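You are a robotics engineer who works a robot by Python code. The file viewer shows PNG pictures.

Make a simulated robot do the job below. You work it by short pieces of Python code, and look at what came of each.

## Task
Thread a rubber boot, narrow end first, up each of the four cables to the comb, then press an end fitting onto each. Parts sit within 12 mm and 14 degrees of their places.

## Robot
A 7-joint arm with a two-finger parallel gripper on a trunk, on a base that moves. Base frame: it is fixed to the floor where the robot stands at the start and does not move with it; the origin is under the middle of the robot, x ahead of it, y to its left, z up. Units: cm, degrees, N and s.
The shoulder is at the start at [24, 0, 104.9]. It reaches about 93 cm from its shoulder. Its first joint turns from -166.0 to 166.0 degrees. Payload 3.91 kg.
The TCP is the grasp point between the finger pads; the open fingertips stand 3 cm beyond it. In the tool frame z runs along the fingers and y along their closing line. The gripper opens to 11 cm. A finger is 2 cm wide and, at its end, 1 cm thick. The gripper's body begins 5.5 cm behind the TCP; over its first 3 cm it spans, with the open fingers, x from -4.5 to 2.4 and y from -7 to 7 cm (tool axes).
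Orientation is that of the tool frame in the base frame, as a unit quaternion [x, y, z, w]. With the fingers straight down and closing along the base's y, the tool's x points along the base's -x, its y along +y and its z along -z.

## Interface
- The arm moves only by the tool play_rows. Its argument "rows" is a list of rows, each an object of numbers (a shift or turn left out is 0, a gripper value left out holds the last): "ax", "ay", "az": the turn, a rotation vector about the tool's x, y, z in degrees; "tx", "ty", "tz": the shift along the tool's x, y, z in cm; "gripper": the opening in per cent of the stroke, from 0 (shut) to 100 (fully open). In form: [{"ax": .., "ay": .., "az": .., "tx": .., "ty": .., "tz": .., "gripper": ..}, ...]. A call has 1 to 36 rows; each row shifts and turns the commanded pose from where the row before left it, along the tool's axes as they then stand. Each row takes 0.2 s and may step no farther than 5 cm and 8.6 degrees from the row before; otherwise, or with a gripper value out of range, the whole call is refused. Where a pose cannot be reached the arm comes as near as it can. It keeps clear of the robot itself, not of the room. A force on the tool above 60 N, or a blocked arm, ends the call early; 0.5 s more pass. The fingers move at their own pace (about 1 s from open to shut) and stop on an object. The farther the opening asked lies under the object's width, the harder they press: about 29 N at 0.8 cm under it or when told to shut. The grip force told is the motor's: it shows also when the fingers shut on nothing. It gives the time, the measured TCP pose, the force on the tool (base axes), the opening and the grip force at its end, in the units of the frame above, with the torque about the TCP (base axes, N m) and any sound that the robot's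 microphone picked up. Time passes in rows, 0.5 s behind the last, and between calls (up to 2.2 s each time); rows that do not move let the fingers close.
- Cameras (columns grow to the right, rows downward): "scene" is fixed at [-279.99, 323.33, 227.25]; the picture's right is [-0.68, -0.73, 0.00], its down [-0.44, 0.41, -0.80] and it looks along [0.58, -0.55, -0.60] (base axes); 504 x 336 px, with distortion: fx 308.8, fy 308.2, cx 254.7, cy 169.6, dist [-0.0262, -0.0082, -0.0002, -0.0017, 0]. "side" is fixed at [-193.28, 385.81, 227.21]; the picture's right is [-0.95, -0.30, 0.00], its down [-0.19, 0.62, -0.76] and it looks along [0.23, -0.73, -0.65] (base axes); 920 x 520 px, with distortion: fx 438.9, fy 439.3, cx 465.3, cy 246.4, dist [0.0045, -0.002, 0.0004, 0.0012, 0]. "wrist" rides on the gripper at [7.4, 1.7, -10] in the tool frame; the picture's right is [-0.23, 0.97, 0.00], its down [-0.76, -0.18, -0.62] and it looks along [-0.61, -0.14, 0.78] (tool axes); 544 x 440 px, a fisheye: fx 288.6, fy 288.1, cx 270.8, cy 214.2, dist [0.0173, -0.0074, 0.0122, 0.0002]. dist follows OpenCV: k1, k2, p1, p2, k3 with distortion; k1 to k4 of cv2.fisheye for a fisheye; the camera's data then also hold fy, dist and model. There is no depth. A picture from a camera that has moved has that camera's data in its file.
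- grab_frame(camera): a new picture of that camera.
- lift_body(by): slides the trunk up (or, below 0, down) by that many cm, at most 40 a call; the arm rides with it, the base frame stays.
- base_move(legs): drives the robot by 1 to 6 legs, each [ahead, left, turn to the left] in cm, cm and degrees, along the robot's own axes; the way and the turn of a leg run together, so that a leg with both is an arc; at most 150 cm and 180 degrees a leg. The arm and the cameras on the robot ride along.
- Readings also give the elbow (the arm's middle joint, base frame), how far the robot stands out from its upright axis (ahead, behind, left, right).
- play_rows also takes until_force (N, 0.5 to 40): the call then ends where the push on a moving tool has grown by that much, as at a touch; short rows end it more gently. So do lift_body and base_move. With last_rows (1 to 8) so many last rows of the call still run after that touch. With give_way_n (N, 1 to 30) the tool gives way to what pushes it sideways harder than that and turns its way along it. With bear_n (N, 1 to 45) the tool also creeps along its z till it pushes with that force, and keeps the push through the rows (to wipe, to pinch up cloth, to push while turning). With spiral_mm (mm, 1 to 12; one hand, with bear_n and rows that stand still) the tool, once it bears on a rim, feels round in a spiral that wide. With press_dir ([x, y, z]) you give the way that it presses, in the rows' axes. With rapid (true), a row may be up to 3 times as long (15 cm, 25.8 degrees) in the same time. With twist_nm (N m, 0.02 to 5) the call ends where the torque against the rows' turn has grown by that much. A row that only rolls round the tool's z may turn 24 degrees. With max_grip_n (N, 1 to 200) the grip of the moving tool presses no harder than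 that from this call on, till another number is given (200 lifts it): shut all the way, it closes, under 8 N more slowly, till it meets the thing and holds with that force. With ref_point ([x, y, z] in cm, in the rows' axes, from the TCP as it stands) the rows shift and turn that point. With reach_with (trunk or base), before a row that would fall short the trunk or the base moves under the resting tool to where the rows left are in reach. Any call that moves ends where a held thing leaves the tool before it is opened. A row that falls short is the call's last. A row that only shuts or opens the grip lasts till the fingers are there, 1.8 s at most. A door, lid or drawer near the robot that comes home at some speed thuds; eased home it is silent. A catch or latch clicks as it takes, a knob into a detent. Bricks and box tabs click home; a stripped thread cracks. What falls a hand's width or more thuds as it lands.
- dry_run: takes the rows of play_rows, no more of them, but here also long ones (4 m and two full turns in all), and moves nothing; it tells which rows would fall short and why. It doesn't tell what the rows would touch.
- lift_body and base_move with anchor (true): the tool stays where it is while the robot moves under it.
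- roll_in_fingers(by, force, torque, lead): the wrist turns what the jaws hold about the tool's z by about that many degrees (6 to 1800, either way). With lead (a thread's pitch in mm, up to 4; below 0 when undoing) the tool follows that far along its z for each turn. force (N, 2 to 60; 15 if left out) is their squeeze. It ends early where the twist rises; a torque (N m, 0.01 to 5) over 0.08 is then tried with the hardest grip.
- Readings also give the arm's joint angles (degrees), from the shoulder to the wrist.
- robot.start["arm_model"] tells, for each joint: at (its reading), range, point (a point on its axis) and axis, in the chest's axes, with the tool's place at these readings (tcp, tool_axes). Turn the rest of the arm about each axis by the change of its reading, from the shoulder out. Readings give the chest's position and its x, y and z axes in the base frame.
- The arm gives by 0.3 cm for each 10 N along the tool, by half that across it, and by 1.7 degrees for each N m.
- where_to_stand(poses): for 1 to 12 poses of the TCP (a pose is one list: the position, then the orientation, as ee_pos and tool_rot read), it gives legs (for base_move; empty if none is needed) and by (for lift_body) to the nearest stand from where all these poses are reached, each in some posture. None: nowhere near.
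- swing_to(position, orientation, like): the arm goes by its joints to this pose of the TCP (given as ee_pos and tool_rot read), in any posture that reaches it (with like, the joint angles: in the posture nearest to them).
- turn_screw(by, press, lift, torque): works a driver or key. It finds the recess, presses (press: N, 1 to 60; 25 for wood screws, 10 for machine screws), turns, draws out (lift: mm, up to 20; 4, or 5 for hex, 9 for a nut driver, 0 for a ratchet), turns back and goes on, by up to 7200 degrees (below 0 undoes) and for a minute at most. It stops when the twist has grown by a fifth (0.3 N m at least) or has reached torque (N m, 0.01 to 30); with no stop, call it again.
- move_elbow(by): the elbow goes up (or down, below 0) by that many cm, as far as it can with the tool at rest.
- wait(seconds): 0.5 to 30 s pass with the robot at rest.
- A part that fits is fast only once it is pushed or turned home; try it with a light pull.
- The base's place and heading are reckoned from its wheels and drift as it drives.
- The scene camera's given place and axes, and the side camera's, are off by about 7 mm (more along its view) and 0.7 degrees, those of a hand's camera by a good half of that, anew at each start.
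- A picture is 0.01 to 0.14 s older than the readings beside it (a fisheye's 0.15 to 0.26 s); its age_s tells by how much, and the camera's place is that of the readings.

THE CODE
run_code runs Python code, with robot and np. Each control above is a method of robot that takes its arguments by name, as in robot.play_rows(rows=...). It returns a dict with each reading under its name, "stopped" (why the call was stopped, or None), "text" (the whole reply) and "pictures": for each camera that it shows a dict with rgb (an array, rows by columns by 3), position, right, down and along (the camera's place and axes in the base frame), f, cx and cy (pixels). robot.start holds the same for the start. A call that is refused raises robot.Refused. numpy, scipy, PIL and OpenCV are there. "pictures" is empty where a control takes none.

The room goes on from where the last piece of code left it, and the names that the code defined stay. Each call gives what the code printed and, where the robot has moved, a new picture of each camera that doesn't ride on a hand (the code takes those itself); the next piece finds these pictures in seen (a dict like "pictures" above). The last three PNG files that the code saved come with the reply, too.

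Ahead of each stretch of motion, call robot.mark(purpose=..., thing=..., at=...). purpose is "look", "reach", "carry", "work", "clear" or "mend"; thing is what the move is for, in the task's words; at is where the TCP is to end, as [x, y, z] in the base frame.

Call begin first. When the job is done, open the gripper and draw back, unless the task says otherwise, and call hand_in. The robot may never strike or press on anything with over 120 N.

Request:
begin()

```text
The code runs in /workdir/runs/start0.
time: 0.0
ee_pos: [54.72, -9.51, 103.94]
tool_rot: [0.0, 1.0, 0.0, 0.001]
force: [-0.2, -0.5, -0.8]
moment: [0.01, 0.03, 0.01]
width: 10.99
gripper_force: 0.1
joint angles: [-48.3, 99.5, 59.7, 128.4, 62.8, 106.7, 93.2]
elbow: [49.76, 24.24, 112.68]
trunk travel left (down, up): [-56.4, 11.8]
robot x, y, heading: [-0.21, -0.26, -0.1]
stands out: [59.7, 34.0, 34.0, 34.0]
chest position: [14.03, 0.02, 104.87]
chest axes: [[1.0, 0.0, 0.0], [0.0, 1.0, 0.0], [0.0, 0.0, 1.0]]
at 0 s; pictures: scene, side
```

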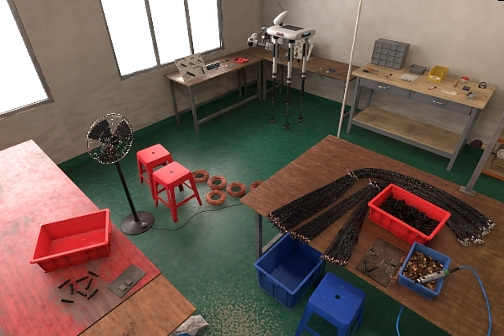

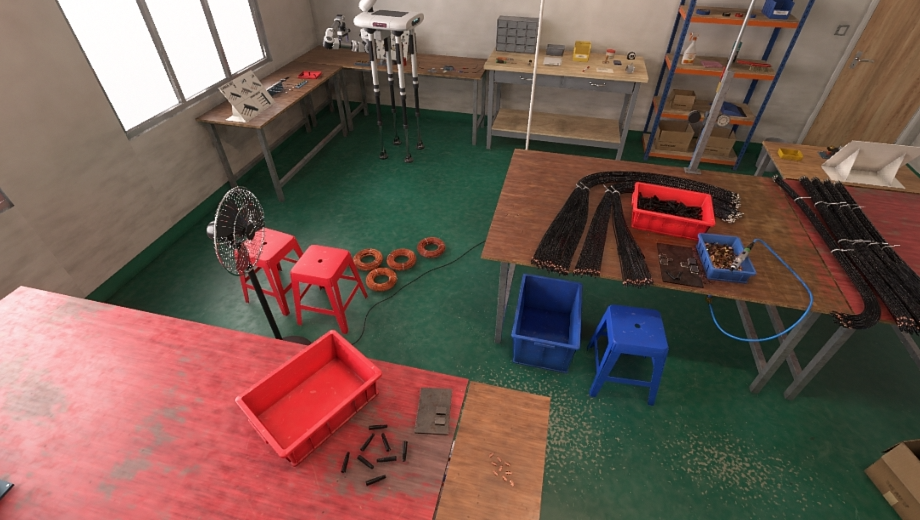

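```python
from PIL import Image
import cv2, json
print(robot.start.keys())
print(robot.start['arm_model'])
print([m for m in dir(robot) if not m.startswith('_')])
r=robot.grab_frame(camera='wrist')
print(r['text'])
p=r['pictures']['wrist']
print({k:v for k,v in p.items() if k!='rgb'})
Image.fromarray(p['rgb']).resize((1088,880),Image.LANCZOS).save('w0.png')
s=robot.start['pictures']['side']['rgb']
Image.fromarray(s[0:170,190:490]).resize((1500,850),Image.LANCZOS).save('side0.png')
s=robot.start['pictures']['scene']['rgb']
Image.fromarray(s[0:140,150:370]).resize((1320,840),Image.LANCZOS).save('scene0.png')
```

```text
dict_keys(['stopped', 'text', 'time', 'ee_pos', 'tool_rot', 'force', 'moment', 'width', 'gripper_force', 'joint angles', 'elbow', 'trunk travel left (down, up)', 'robot x, y, heading', 'stands out', 'chest position', 'chest axes', 'pictures', 'arm_model'])
{'at': [-48.28, 99.47, 59.66, 128.44, 62.76, 106.7, 93.16], 'range': [[-164.0, 164.0], [-66.0, 124.0], [-147.0, 147.0], [2.0, 147.0], [-164.0, 164.0], [-115.0, 115.0], [-172.0, 172.0]], 'point': [[10.0, 0.0, 10.0], [10.0, 0.0, 0.0], [17.09, 7.95, 1.78], [35.71, 24.26, 7.68], [39.43, 13.88, 12.55], [40.73, -9.53, 19.59], [40.73, -9.53, 12.59]], 'axis': [[0.0, 0.0, -1.0], [0.7464, -0.6655, 0.0], [0.6564, 0.7362, 0.1646], [0.4715, -0.2301, -0.8513], [0.0531, -0.9562, 0.2878], [0.9985, 0.0556, 0.0004], [0.0004, -0.0005, -1.0]], 'slides': [False, False, False, False, False, False, False], 'tcp': [40.73, -9.54, -0.91], 'tool_axes': [[-1.0, -0.0005, -0.0004], [-0.0005, 1.0, -0.0005], [0.0004, -0.0005, -1.0]]}
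['Refused', 'start']
taken
{'position': array([ 47.34,  -7.7 , 113.88]), 'right': array([2.270e-01, 9.739e-01, 4.000e-04]), 'down': array([ 0.7607, -0.1776,  0.6243]), 'along': array([ 0.6081, -0.1414, -0.7812]), 'f': 288.6, 'cx': 270.8, 'cy': 214.2, 'fy': 288.1, 'dist': array([ 0.0173, -0.0074,  0.0122,  0.0002]), 'model': 'fisheye', 'age_s': 0.21}
at 0 s; pictures: w0.png, side0.png, scene0.png
```

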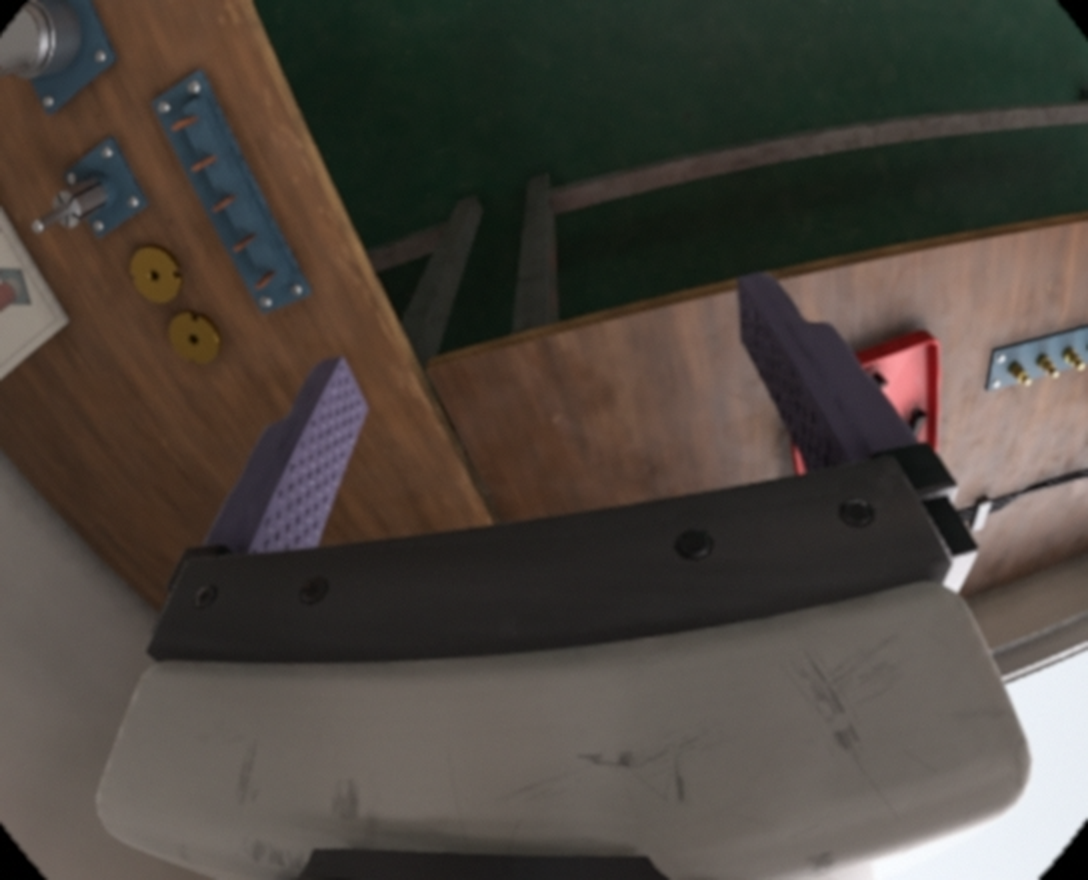

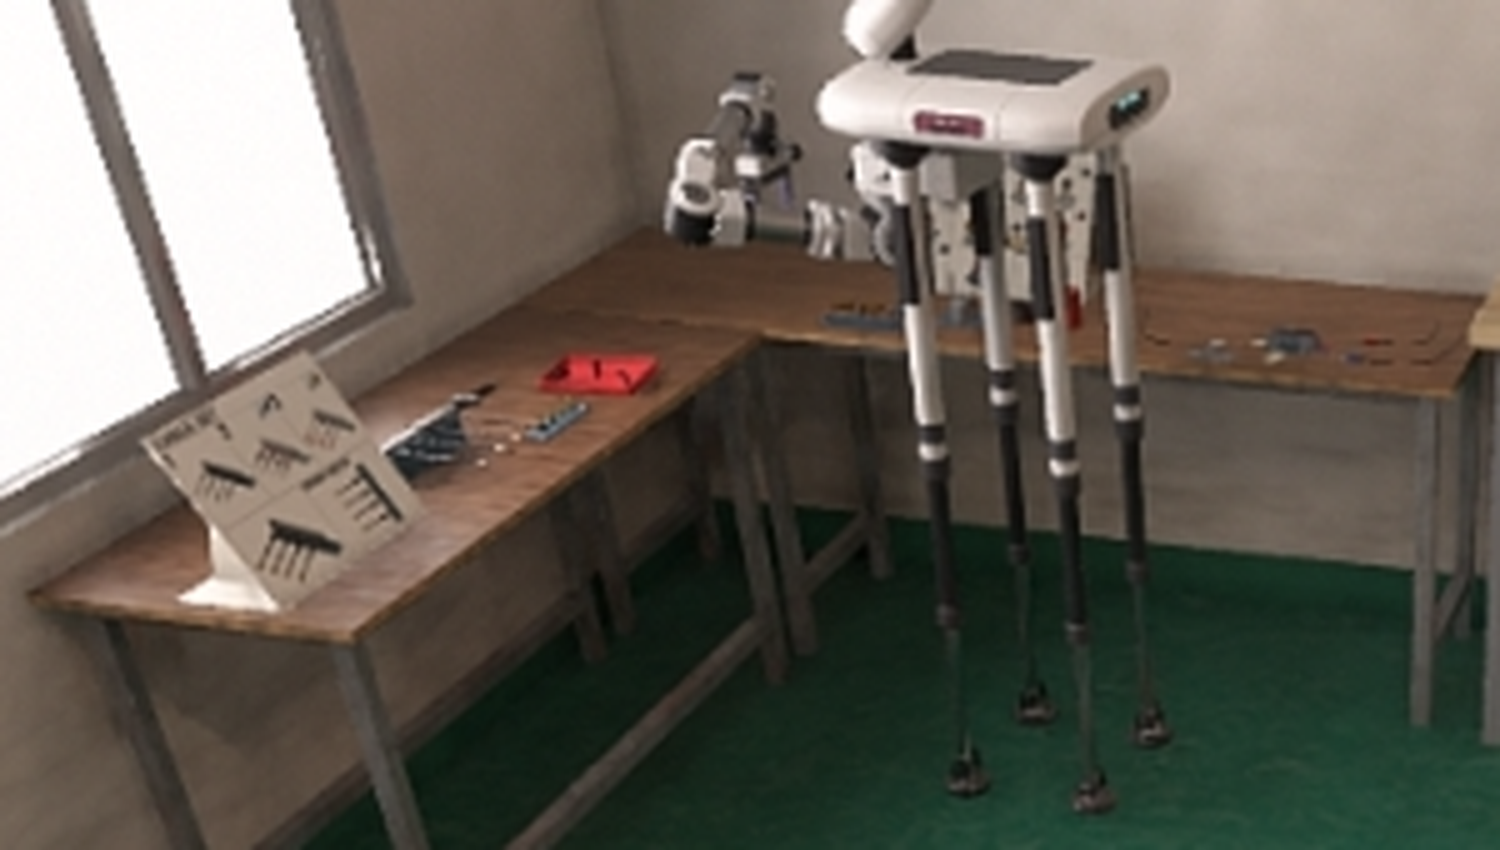

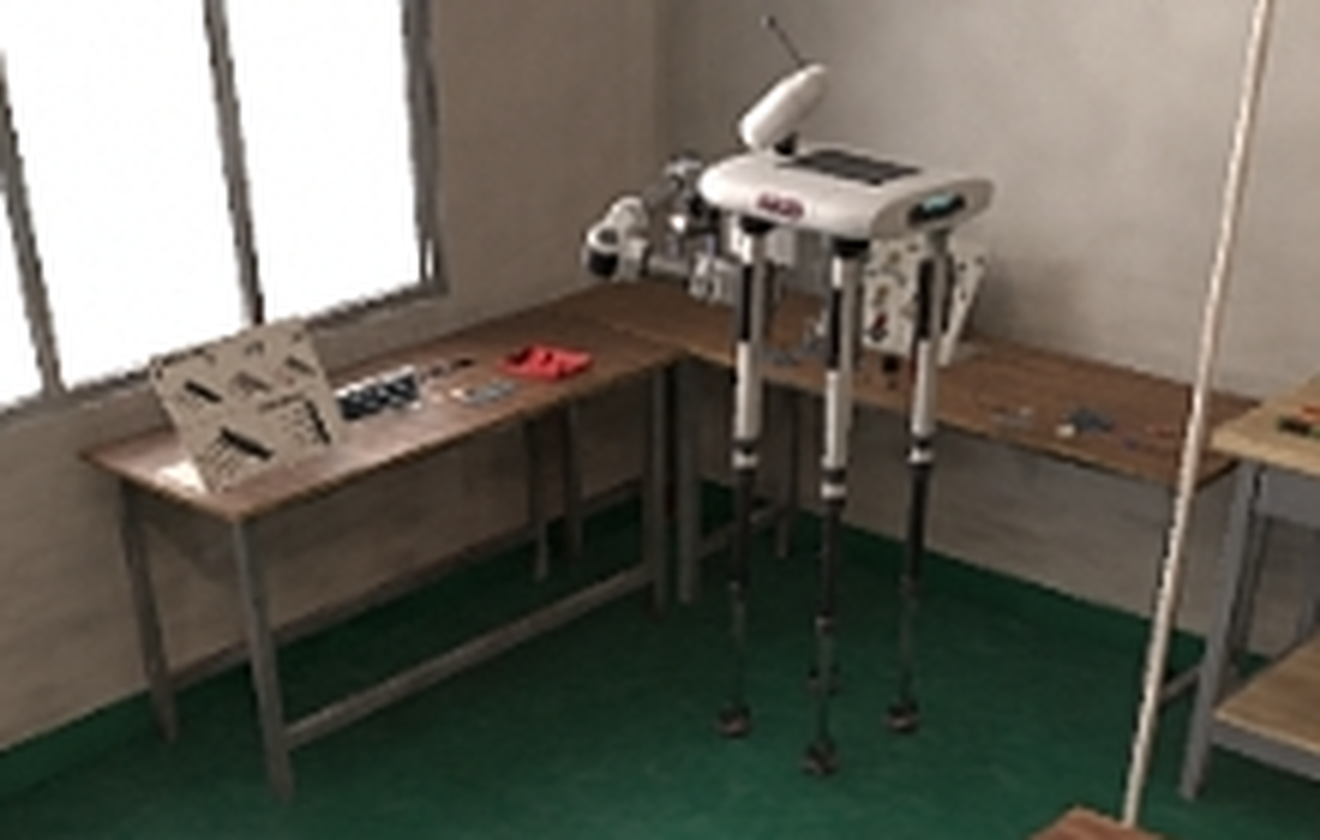

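```python
from scipy.spatial.transform import Rotation as Rot, Slerp
from scipy.optimize import least_squares
def K(p): return np.array([[p['f'],0,p['cx']],[0,p.get('fy',p['f']),p['cy']],[0,0,1.]])
def Rc(p):
    M=np.array([p['right'],p['down'],p['along']],float).T
    U,S,V=np.linalg.svd(M); return U@V
def ray(p,uv):
    uv=np.array(uv,float).reshape(-1,1,2)
    if p.get('model')=='fisheye': x=cv2.fisheye.undistortPoints(uv,K(p),np.array(p['dist'],float))
    else: x=cv2.undistortPoints(uv,K(p),np.array(p['dist'],float))
    x=x.reshape(-1,2); d=np.c_[x,np.ones(len(x))]@Rc(p).T
    d/=np.linalg.norm(d,axis=1)[:,None]
    return d if len(d)>1 else d[0]
def proj(p,X):
    X=(np.array(X,float).reshape(-1,3)-p['position'])@Rc(p)
    if p.get('model')=='fisheye':
        r=np.hypot(X[:,0],X[:,1])+1e-12; th=np.arctan2(r,X[:,2]); k=p['dist']
        td=th*(1+k[0]*th**2+k[1]*th**4+k[2]*th**6+k[3]*th**8)
        uv=np.c_[p['f']*td*X[:,0]/r+p['cx'],p['fy']*td*X[:,1]/r+p['cy']]
    else:
        uv=cv2.projectPoints(X,np.zeros(3),np.zeros(3),K(p),np.array(p['dist'],float))[0].reshape(-1,2)
    return uv if len(uv)>1 else uv[0]
def tri(obs):
    A=np.zeros((3,3));b=np.zeros(3)
    for p,uv in obs:
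        d=ray(p,uv);M=np.eye(3)-np.outer(d,d);A+=M;b+=M@p['position']
    X=np.linalg.solve(A,b)
    return X,[np.round(proj(p,X)-uv,1) for p,uv in obs]
def onz(p,uv,z):
    d=ray(p,uv); return p['position']+d*(z-p['position'][2])/d[2]
np.set_printoptions(precision=2,suppress=True)
S0=robot.start['pictures']['side'];C0=robot.start['pictures']['scene'];W0=p
sd=lambda u,v:(190+(u+.5)/5-.5,(v+.5)/5-.5); sc=lambda u,v:(150+(u+.5)/6-.5,(v+.5)/6-.5); w2=lambda u,v:((u+.5)/2-.5,(v+.5)/2-.5)
print('inner corner',tri([(S0,sd(757,333)),(C0,sc(683,350)),(W0,w2(427,366))]))
print('front left',tri([(S0,sd(352,633)),(C0,sc(238,514))]))
print('back left',tri([(S0,sd(30,594)),(C0,sc(82,455))]))
print('tray',tri([(S0,sd(600,375)),(C0,sc(547,362))]))
print('strip',tri([(S0,sd(558,422)),(C0,sc(490,393))]))
print('comb',tri([(S0,sd(455,405)),(C0,sc(413,368))]))
print('card top r',tri([(S0,sd(303,350)),(C0,sc(298,317))]))
print('card top l',tri([(S0,sd(140,437)),(C0,sc(148,357))]))
print('card bot r',tri([(S0,sd(428,515)),(C0,sc(346,443))]))
for z in (72,75,78):
  print(z,'strip end',onz(W0,w2(990,370),z),'tray corner',onz(W0,w2(935,335),z+2), 'edge',onz(W0,w2(427,366),z),onz(W0,w2(1080,220),z))
```

```text
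inner corner (array([ 69.06, -21.68,  76.25]), [array([ 0.4, -1.2]), array([-0.1,  0.9]), array([2.1, 2.9])])
front left (array([ 62.37, 120.33,  73.24]), [array([-0. , -0.1]), array([-0.,  0.])])
back left (array([121.03, 125.16,  73.1 ]), [array([0.3, 1. ]), array([-0. , -0.6])])
tray (array([87.39,  9.27, 75.82]), [array([-0.2, -1.1]), array([-0. ,  0.7])])
strip (array([81.14, 33.51, 75.16]), [array([-0.1, -0.6]), array([-0. ,  0.4])])
comb (array([89.37, 50.57, 83.24]), [array([-0.1, -0.6]), array([-0. ,  0.4])])
card top r (array([ 92.43,  80.  , 101.38]), [array([0.1, 0.3]), array([-0. , -0.2])])
card top l (array([ 90.45, 120.88, 101.41]), [array([0.1, 0.3]), array([-0. , -0.2])])
card bot r (array([74.6 , 82.15, 76.38]), [array([-0.1, -0.2]), array([-0. ,  0.1])])
72 strip end [82.92 32.51 72.  ] tray corner [75.84 22.45 74.  ] edge [ 70.86 -23.41  72.  ] [66.54 41.26 72.  ]
75 strip end [80.37 29.63 75.  ] tray corner [73.69 20.18 77.  ] edge [ 69.17 -22.29  75.  ] [65.16 37.75 75.  ]
78 strip end [77.82 26.75 78.  ] tray corner [71.55 17.91 80.  ] edge [ 67.49 -21.16  78.  ] [63.79 34.24 78.  ]
at 0 s; pictures: none, as the robot has not moved
```

```python
def grab(cam,n=1):
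    ps=[robot.grab_frame(camera=cam)['pictures'][cam] for _ in range(n)]
    p=dict(ps[-1]); p['rgb']=np.mean([q['rgb'].astype(np.float32) for q in ps],0)
    return p
def crop(p,box,s,name,gamma=1.0):
    x0,y0,x1,y1=box
    a=np.clip(p['rgb'][y0:y1,x0:x1].astype(np.float32),0,255)
    a=255*(a/255)**gamma
    a=cv2.resize(a,None,fx=s,fy=s,interpolation=cv2.INTER_CUBIC)
    a=np.clip(a,0,255).astype(np.uint8)
    if name: Image.fromarray(a).save(name)
    return a
S1=grab('side',8);C1=grab('scene',6);W1=grab('wrist',6)
crop(S1,(210,60,330,130),12,'a.png',0.8)
crop(W1,(384,130,544,300),7,'b.png',0.8)
print(robot.wait.__doc__)
```

```text
None
at 0 s; pictures: a.png, b.png
```

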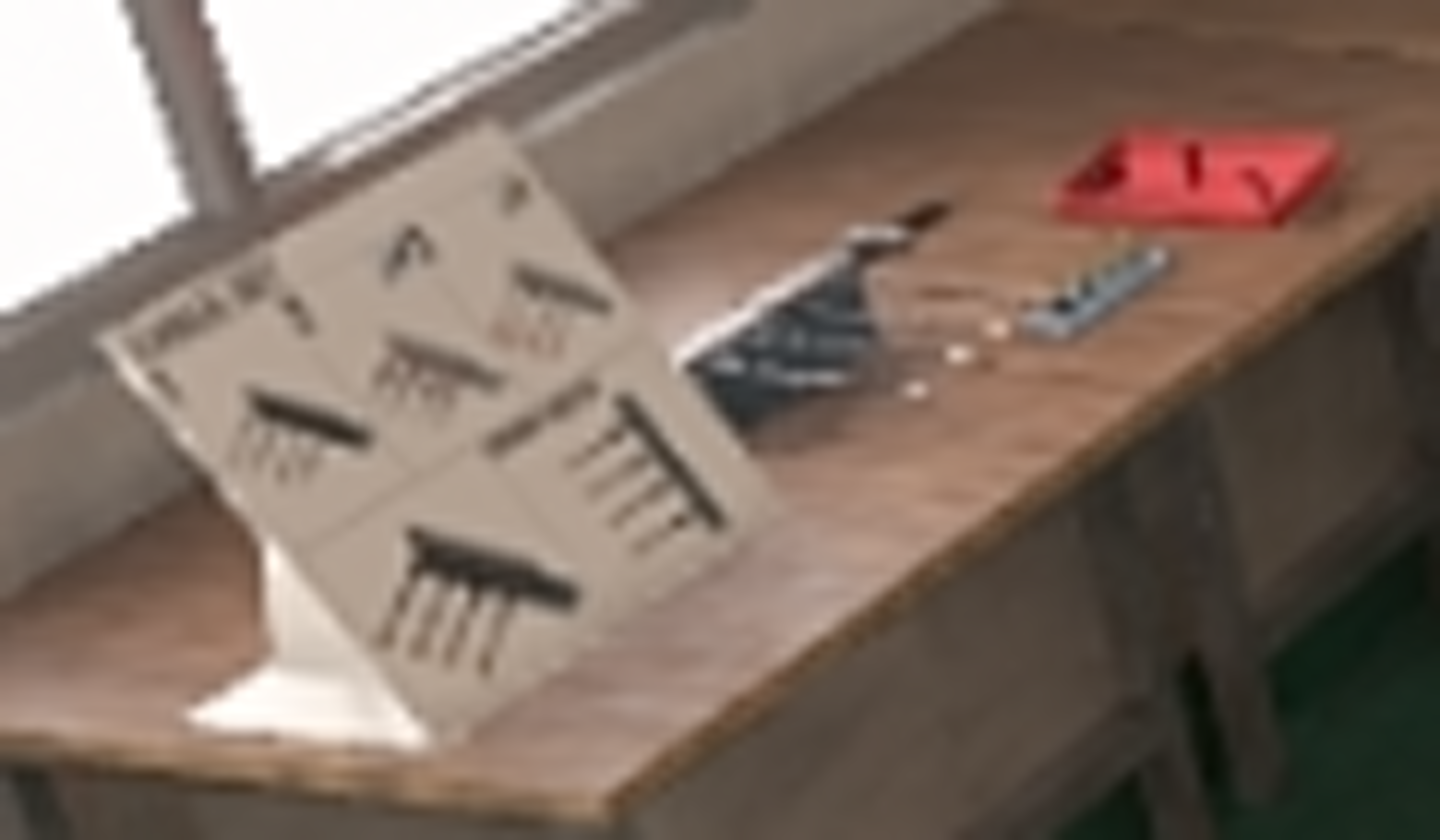

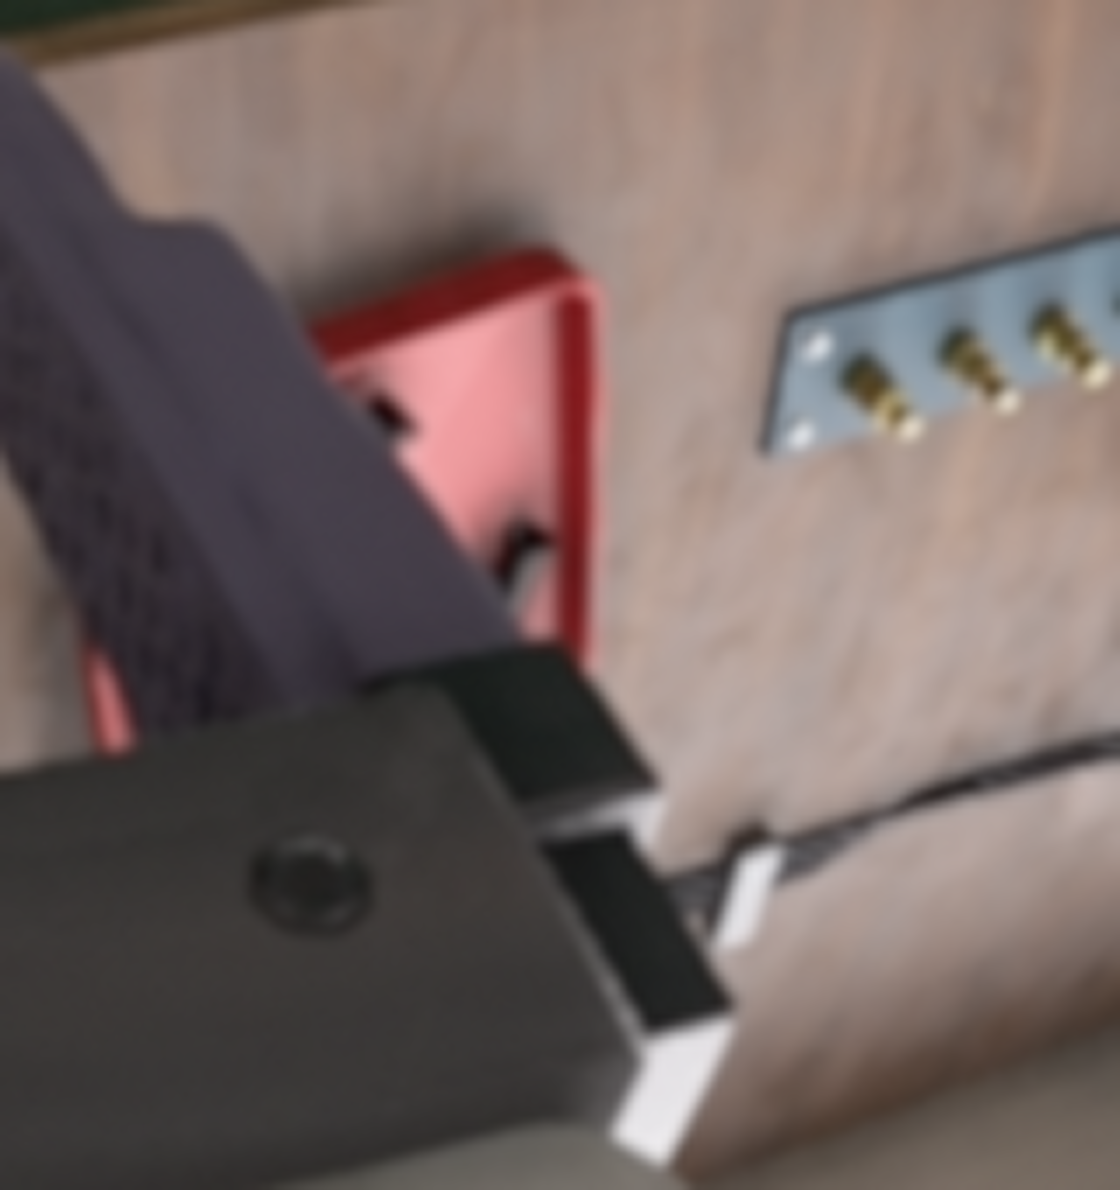

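```python
robot.mark(purpose='reach',thing='rubber boots in the tray',at=[70,28,104])
r=robot.base_move(legs=[[16,38,0]])
print(r['text'])
W2=grab('wrist',6)
crop(W2,(0,0,544,440),2.5,'a.png',0.8)
```

```text
time: 3.6
ee_pos: [70.75, 28.76, 103.91]
tool_rot: [0.001, 1.0, 0.0, 0.001]
force: [0.2, 0.3, -1.0]
moment: [-0.01, 0.01, -0.01]
width: 10.99
gripper_force: 0.0
joint angles: [-48.3, 99.5, 59.7, 128.4, 62.8, 106.7, 93.2]
elbow: [65.97, 62.53, 112.55]
trunk travel left (down, up): [-56.4, 11.8]
robot x, y, heading: [16.0, 38.53, -0.4]
stands out: [59.7, 34.0, 34.0, 34.0]
chest position: [29.97, 38.34, 104.95]
chest axes: [[1.0, -0.0014, 0.0], [0.0014, 1.0, 0.0003], [0.0, -0.0003, 1.0]]
at 4 s; pictures: scene, side, a.png
```

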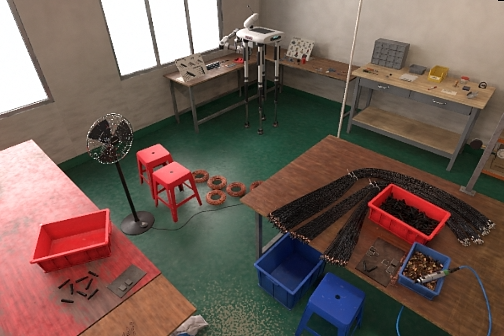

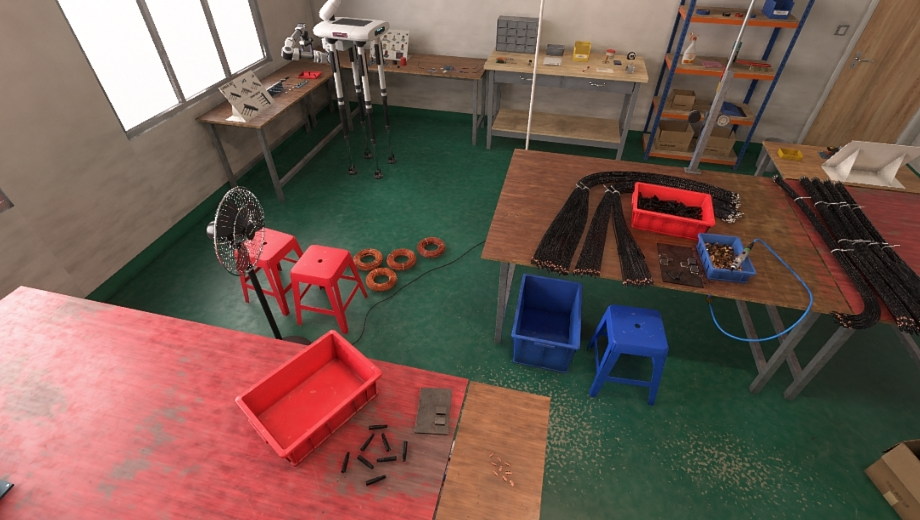

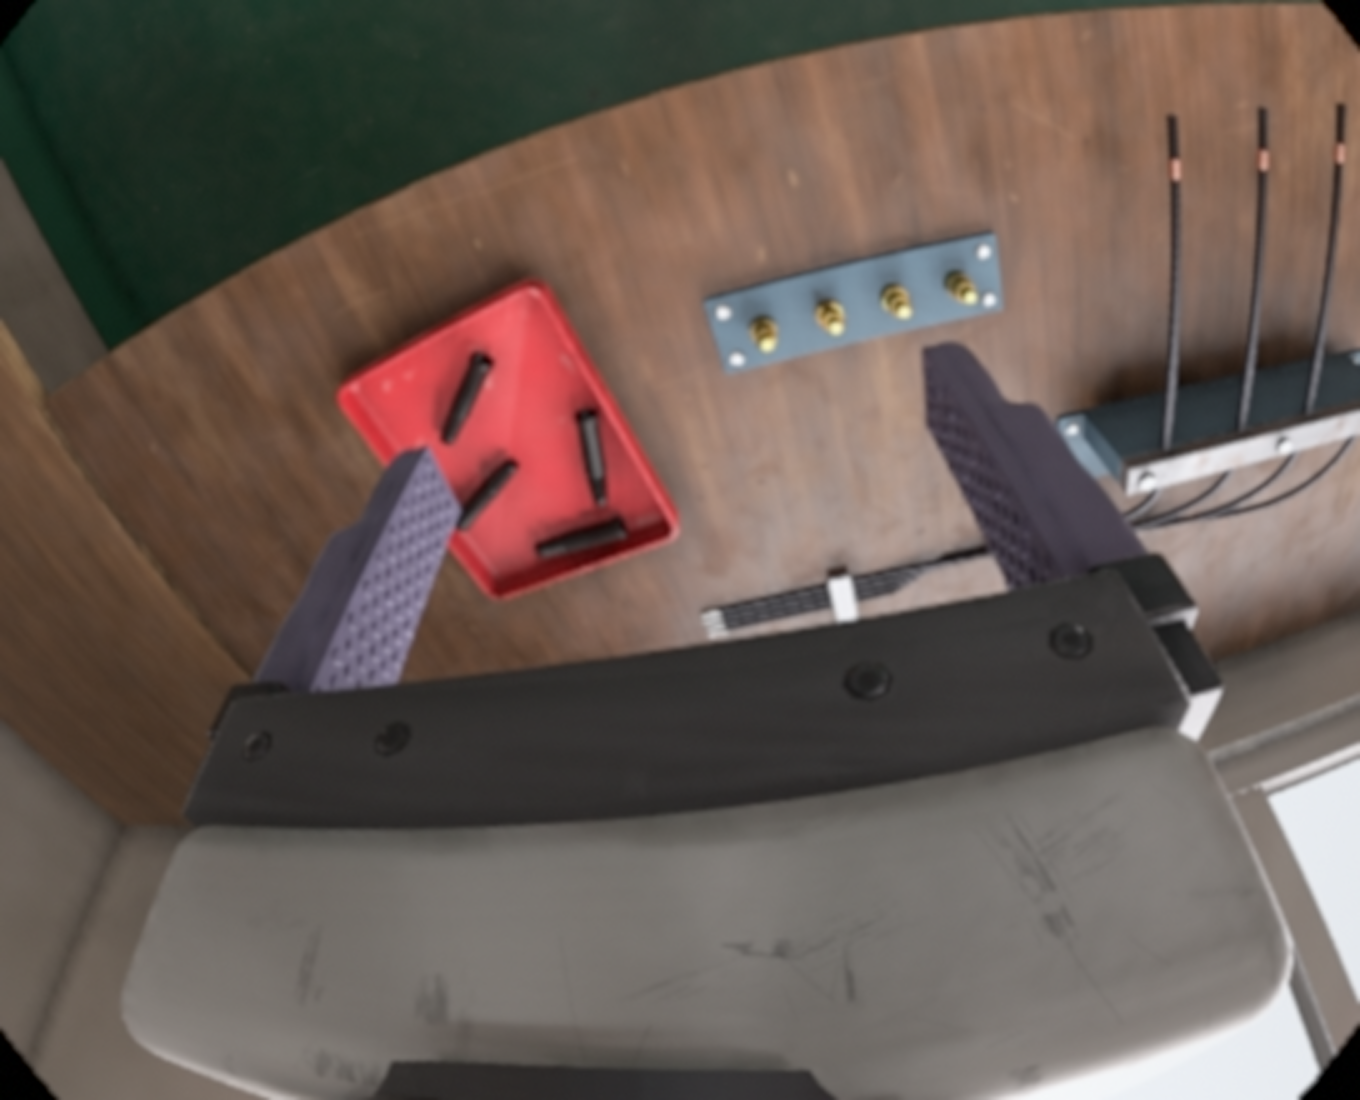

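```python
W2=grab('wrist',16)
crop(W2,(125,100,285,250),7,'a.png',0.7)
crop(W2,(410,25,544,220),6,'b.png',0.7)
crop(W2,(275,80,410,160),9,'c.png',0.7)
print({k:v for k,v in W2.items() if k!='rgb'})
```

```text
{'position': array([ 63.33,  30.48, 113.95]), 'right': array([ 0.23,  0.97, -0.  ]), 'down': array([ 0.76, -0.18,  0.62]), 'along': array([ 0.61, -0.14, -0.78]), 'f': 288.6, 'cx': 270.8, 'cy': 214.2, 'fy': 288.1, 'dist': array([ 0.02, -0.01,  0.01,  0.  ]), 'model': 'fisheye', 'age_s': 0.214}
at 4 s; pictures: a.png, b.png, c.png
```

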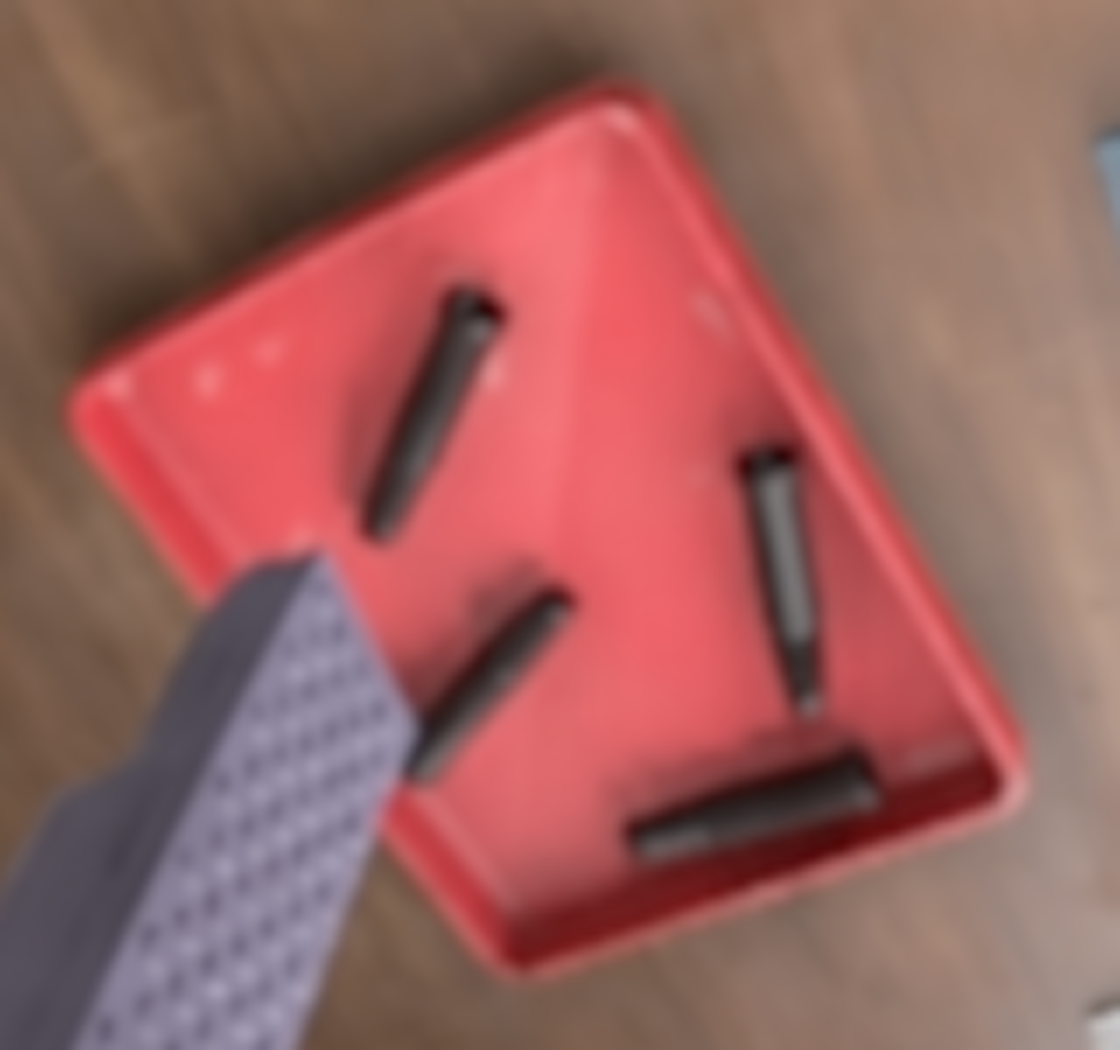

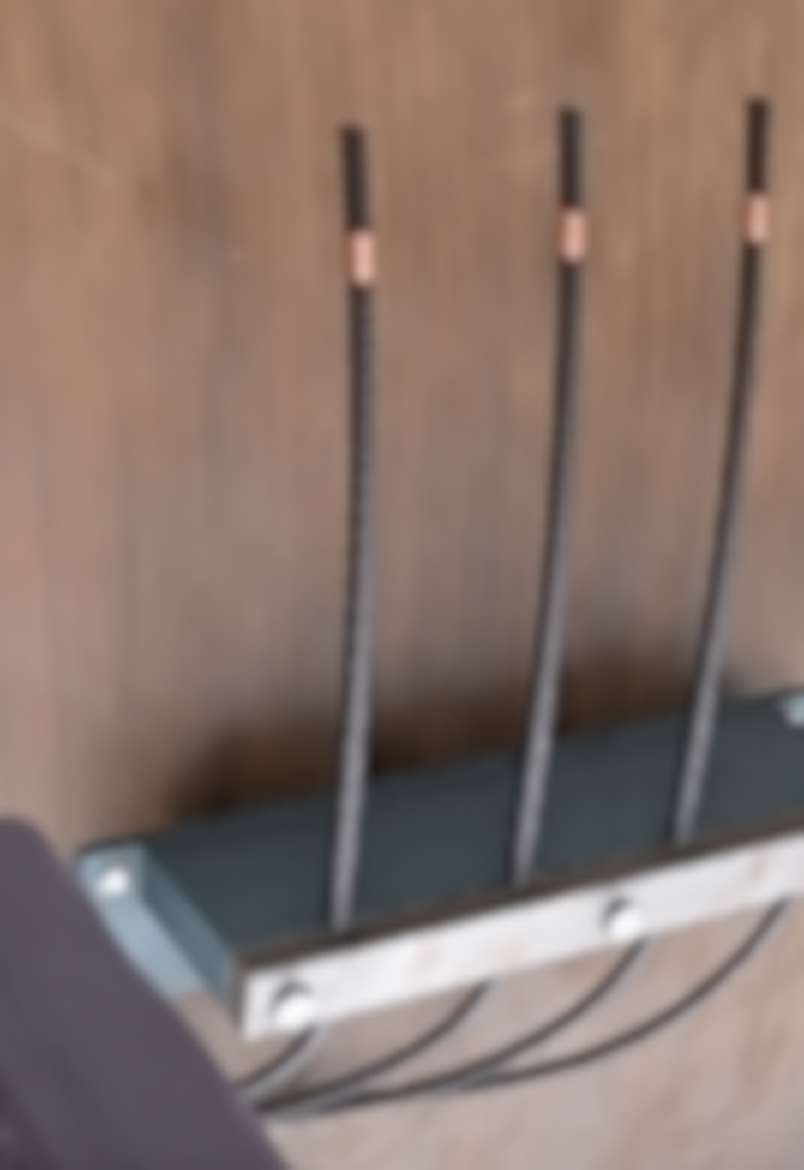

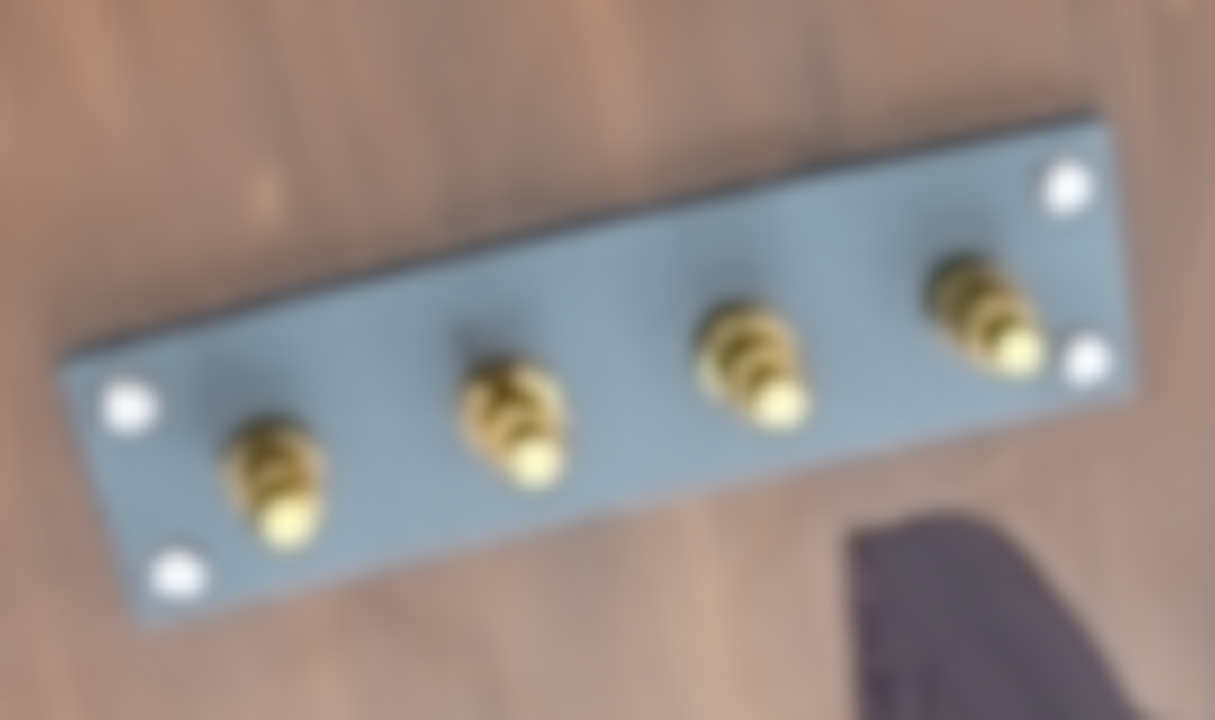

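```python
def uc(box,s): return lambda u,v:(box[0]+(u+.5)/s-.5,box[1]+(v+.5)/s-.5)
b1=uc((384,130),7); a2=uc((125,100),7); b2=uc((410,25),6); c2=uc((275,80),9); s1=uc((210,60),12)
print('screw a',tri([(W1,b1(818,346)),(W2,c2(129,407))]))
print('screw b',tri([(W1,b1(801,435)),(W2,c2(178,575))]))
print('fit1 top',tri([(W1,b1(908,427)),(W2,c2(287,522))]))
print('fit2 top',tri([(W1,b1(1005,400)),(W2,c2(535,462))]))
print('fit3 top',tri([(W1,b1(1097,374)),(W2,c2(780,404))]))
print('tray corner',tri([(W1,b1(585,285)),(W2,a2(625,115))]))
for n,(u,v),(uu,vv) in [('c1',(361,257),(998,327)),('c2',(572,235),(957,354)),('c3',(757,218),(916,390))]:
    print(n,tri([(W2,b2(u,v)),(S1,s1(uu,vv))]))
for z in (80,81,82):
    print(z,[onz(W2,b2(*q),z) for q in [(352,127),(361,257),(343,930),(570,108),(522,880),(757,100),(685,840)]])
zb=75
for q in [((478,300),(375,535)),((770,458),(810,712)),((875,778),(632,845)),((415,775),(562,598))]:
    A=onz(W2,a2(*q[0]),zb);B=onz(W2,a2(*q[1]),zb);d=B-A
    print(A,B,np.linalg.norm(d),np.degrees(np.arctan2(d[1],d[0])))
print([onz(W2,a2(*q),77) for q in [(75,400),(630,105),(1025,790),(520,980)]])
```

```text
screw a (array([78.  , 29.56, 76.28]), [array([ 0.2, -0.7]), array([-0.2,  1. ])])
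screw b (array([80.97, 29.75, 76.34]), [array([ 0.2, -0.7]), array([-0.2,  1. ])])
fit1 top (array([79.35, 31.53, 78.71]), [array([ 0.2, -0.7]), array([-0.2,  1.1])])
fit2 top (array([79.11, 35.28, 78.74]), [array([ 0.2, -0.7]), array([-0.2,  1.1])])
fit3 top (array([78.81, 39.02, 78.82]), [array([ 0.2, -0.8]), array([-0.2,  1.1])])
tray corner (array([74.  , 20.13, 77.2 ]), [array([ 0.2, -0.9]), array([-0.2,  1.1])])
c1 (array([72.78, 55.45, 80.18]), [array([4.3, 6.4]), array([1.1, 0.5])])
c2 (array([72.23, 61.55, 80.39]), [array([3.7, 5.7]), array([1. , 0.5])])
c3 (array([71.63, 67.97, 80.17]), [array([2.7, 4.2]), array([0.8, 0.4])])
80 [array([69.02, 54.54, 80.  ]), array([71.93, 54.83, 80.  ]), array([89.97, 56.41, 80.  ]), array([68.54, 60.84, 80.  ]), array([89.37, 62.66, 80.  ]), array([68.15, 67.08, 80.  ]), array([88.99, 69.11, 80.  ])]
81 [array([68.85, 53.83, 81.  ]), array([71.68, 54.11, 81.  ]), array([89.18, 55.65, 81.  ]), array([68.39, 59.95, 81.  ]), array([88.61, 61.71, 81.  ]), array([68.01, 66.  , 81.  ]), array([88.23, 67.97, 81.  ])]
82 [array([68.68, 53.13, 82.  ]), array([71.42, 53.39, 82.  ]), array([88.4 , 54.88, 82.  ]), array([68.24, 59.05, 82.  ]), array([87.84, 60.76, 82.  ]), array([67.87, 64.92, 82.  ]), array([87.48, 66.83, 82.  ])]
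[77.6  15.16 75.  ] [82.51 10.57 75.  ] 6.723005963970652 -43.042958473226165
[82.92 20.15 75.  ] [89.78 19.02 75.  ] 6.956709684558304 -9.315909011606362
[92.07 20.   75.  ] [92.73 13.36 75.  ] 6.674506327222291 -84.3046176030899
[89.3   8.67 75.  ] [85.26 14.3  75.  ] 6.930960313913664 125.65388741320616
[array([76.45,  6.18, 77.  ]), array([73.74, 20.3 , 77.  ]), array([91.73, 23.85, 77.  ]), array([94.86,  9.74, 77.  ])]
at 4 s; pictures: none, as the robot has not moved
```

```python
from scipy.interpolate import CubicSpline, PchipInterpolator
import pickle
LAST=r
def pose(rr=None):
    rr=rr or LAST
    return np.array(rr['ee_pos'],float),Rot.from_quat(rr['tool_rot'])
def RH(h,tilt=0,roll=0):
    # fingers down, tool +x heading h ; tilt about the tool's y, roll about tool x
    c,s=np.cos(np.radians(h)),np.sin(np.radians(h))
    M=np.array([[c,s,0],[s,-c,0],[0,0,-1.]]).T
    return Rot.from_matrix(M)*Rot.from_euler('y',tilt,degrees=True)*Rot.from_euler('x',roll,degrees=True)
def rows_from(P,Rs,G=None):
    rows=[]
    for i in range(1,len(P)):
        t=Rs[i-1].inv().apply(P[i]-P[i-1]); a=(Rs[i-1].inv()*Rs[i]).as_rotvec(degrees=True)
        row=dict(tx=float(t[0]),ty=float(t[1]),tz=float(t[2]),ax=float(a[0]),ay=float(a[1]),az=float(a[2]))
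        if G is not None and G[i] is not None: row['gripper']=float(G[i])
        rows.append(row)
    return rows
def plan(wps,v=4.0,w=8.0,start=None,ease=(True,True)):
    p0,R0=start or pose()
    P=[p0]+[np.array(q[0],float) for q in wps]; Rs=[R0]
    for q in wps: Rs.append(q[1] if q[1] is not None else Rs[-1])
    d=[max(np.linalg.norm(P[i+1]-P[i])/v,(Rs[i].inv()*Rs[i+1]).magnitude()*57.296/w,1e-3) for i in range(len(P)-1)]
    s=np.r_[0,np.cumsum(d)]
    f=PchipInterpolator(s,np.array(P)); sl=Slerp(s,Rot.concatenate(Rs))
    u=np.linspace(0,s[-1],801); PP=f(u); RR=sl(u)
    c=np.maximum(np.linalg.norm(np.diff(PP,axis=0),axis=1)/v,(RR[:-1].inv()*RR[1:]).magnitude()*57.296/w)+1e-9
    c=np.r_[0,np.cumsum(c)]; L=c[-1]
    n=1
    while True:
        k=np.arange(n); wts=np.ones(n)
        if ease[0]: wts=np.minimum(wts,(k+1)/2.5)
        if ease[1]: wts=np.minimum(wts,(n-k)/2.5)
        if wts.sum()>=L: break
        n+=1
    uu=np.interp(np.r_[0,np.cumsum(wts)]/wts.sum()*L,c,u); uu=np.clip(uu,0,s[-1])
    return f(uu),sl(uu)
def brief(r):
    p,R=pose(r); M=R.as_matrix()
    print('t',r['time'],'pos',p,'h %.2f'%np.degrees(np.arctan2(M[1,0],M[0,0])),'z',np.round(M[:,2],3).tolist(),'F',r['force'],'M',r['moment'],'w',r['width'],'gf',r['gripper_force'],'stop',r['stopped'])
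    known=('time','ee_pos','tool_rot','force:','moment','width','gripper_force','joint angles','elbow','trunk travel','robot x','stands out','chest')
    for l in r['text'].split('\n'):
        if not l.startswith(known): print('   >',l)
def go(wps,grip=None,v=4.0,w=8.0,dry=False,gat=0,**kw):
    global LAST
    P,Rs=plan(wps,v,w)
    G=[None]*len(P)
    if grip is not None: G[min(len(P)-1,1+int(gat*(len(P)-1)))]=grip/11*100
    rows=rows_from(P,Rs,G)
    if dry:
        st=max(1,int(np.ceil(len(rows)/36))); idx=sorted(set(list(range(0,len(P),st))+[len(P)-1]))
        print(len(rows),robot.dry_run(rows=rows_from(P[idx],Rs[idx]))['text']); return
    for i in range(0,len(rows),36):
        LAST=robot.play_rows(rows=rows[i:i+36],**kw)
        if LAST['stopped']: break
    brief(LAST); return LAST
V={}
def snap(name,n=10):
    p=grab('wrist',n); p['tcp'],p['R']=pose(); p['width']=LAST['width']; p['q']=LAST['joint angles']; V[name]=p; return p
W2['tcp'],W2['R']=pose(); W2['width']=LAST['width']; V['w2']=W2
print(W2['R'].inv().apply(W2['position']-W2['tcp']), np.round(W2['R'].inv().as_matrix()@Rc(W2),4).tolist())
print(pose(robot.start)[1].inv().apply(W1['position']-pose(robot.start)[0]), np.round(pose(robot.start)[1].inv().as_matrix()@Rc(W1),4).tolist())
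go([([80,17,92],RH(160)),([87.5,11,79],RH(126))],dry=True)
```

```text
[  7.4    1.71 -10.05] [[-0.2258, -0.7622, -0.6066], [0.9742, -0.1761, -0.1414], [0.001, -0.6229, 0.7823]]
[ 7.36  1.81 -9.95] [[-0.227, -0.762, -0.6065], [0.9739, -0.1776, -0.1414], [0.0, -0.6228, 0.7824]]
11 every row is in reach
at 4 s; pictures: scene, side
```

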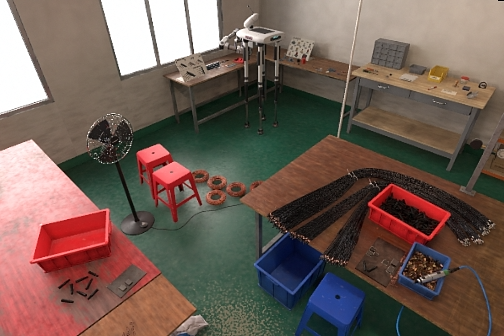

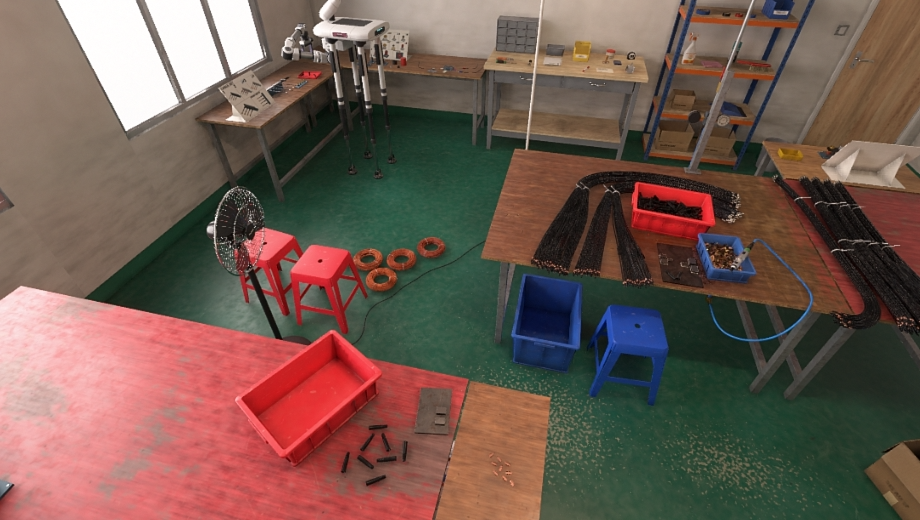

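```python
robot.mark(purpose='reach',thing='rubber boot',at=[87.5,11,78])
go([([81,17,92],RH(152))])
p=snap('t1',12)
print(p['R'].inv().apply(p['position']-p['tcp']), np.round(p['R'].inv().as_matrix()@Rc(p),4).tolist())
print(LAST['joint angles'],LAST['chest position'],LAST['robot x, y, heading'])
crop(p,(0,0,544,440),2.5,'a.png',0.8)
```

```text
t 5.4 pos [80.96 16.91 92.19] h 152.34 z [-0.005, 0.003, -1.0] F [-0.4, 0.1, 0.1] M [0.01, -0.01, -0.03] w 10.99 gf 0.0 stop None
   > joints allow a turn about the tool's z of: [40.0, -300.0]
[ 7.44  1.73 -9.92] [[-0.228, -0.7603, -0.6083], [0.9736, -0.1778, -0.1428], [0.0004, -0.6248, 0.7808]]
[-28.2, 97.5, 83.6, 110.3, 80.5, 93.4, 124.8] [29.98, 38.39, 104.97] [16.01, 38.56, -0.4]
at 5 s; pictures: scene, side, a.png
```

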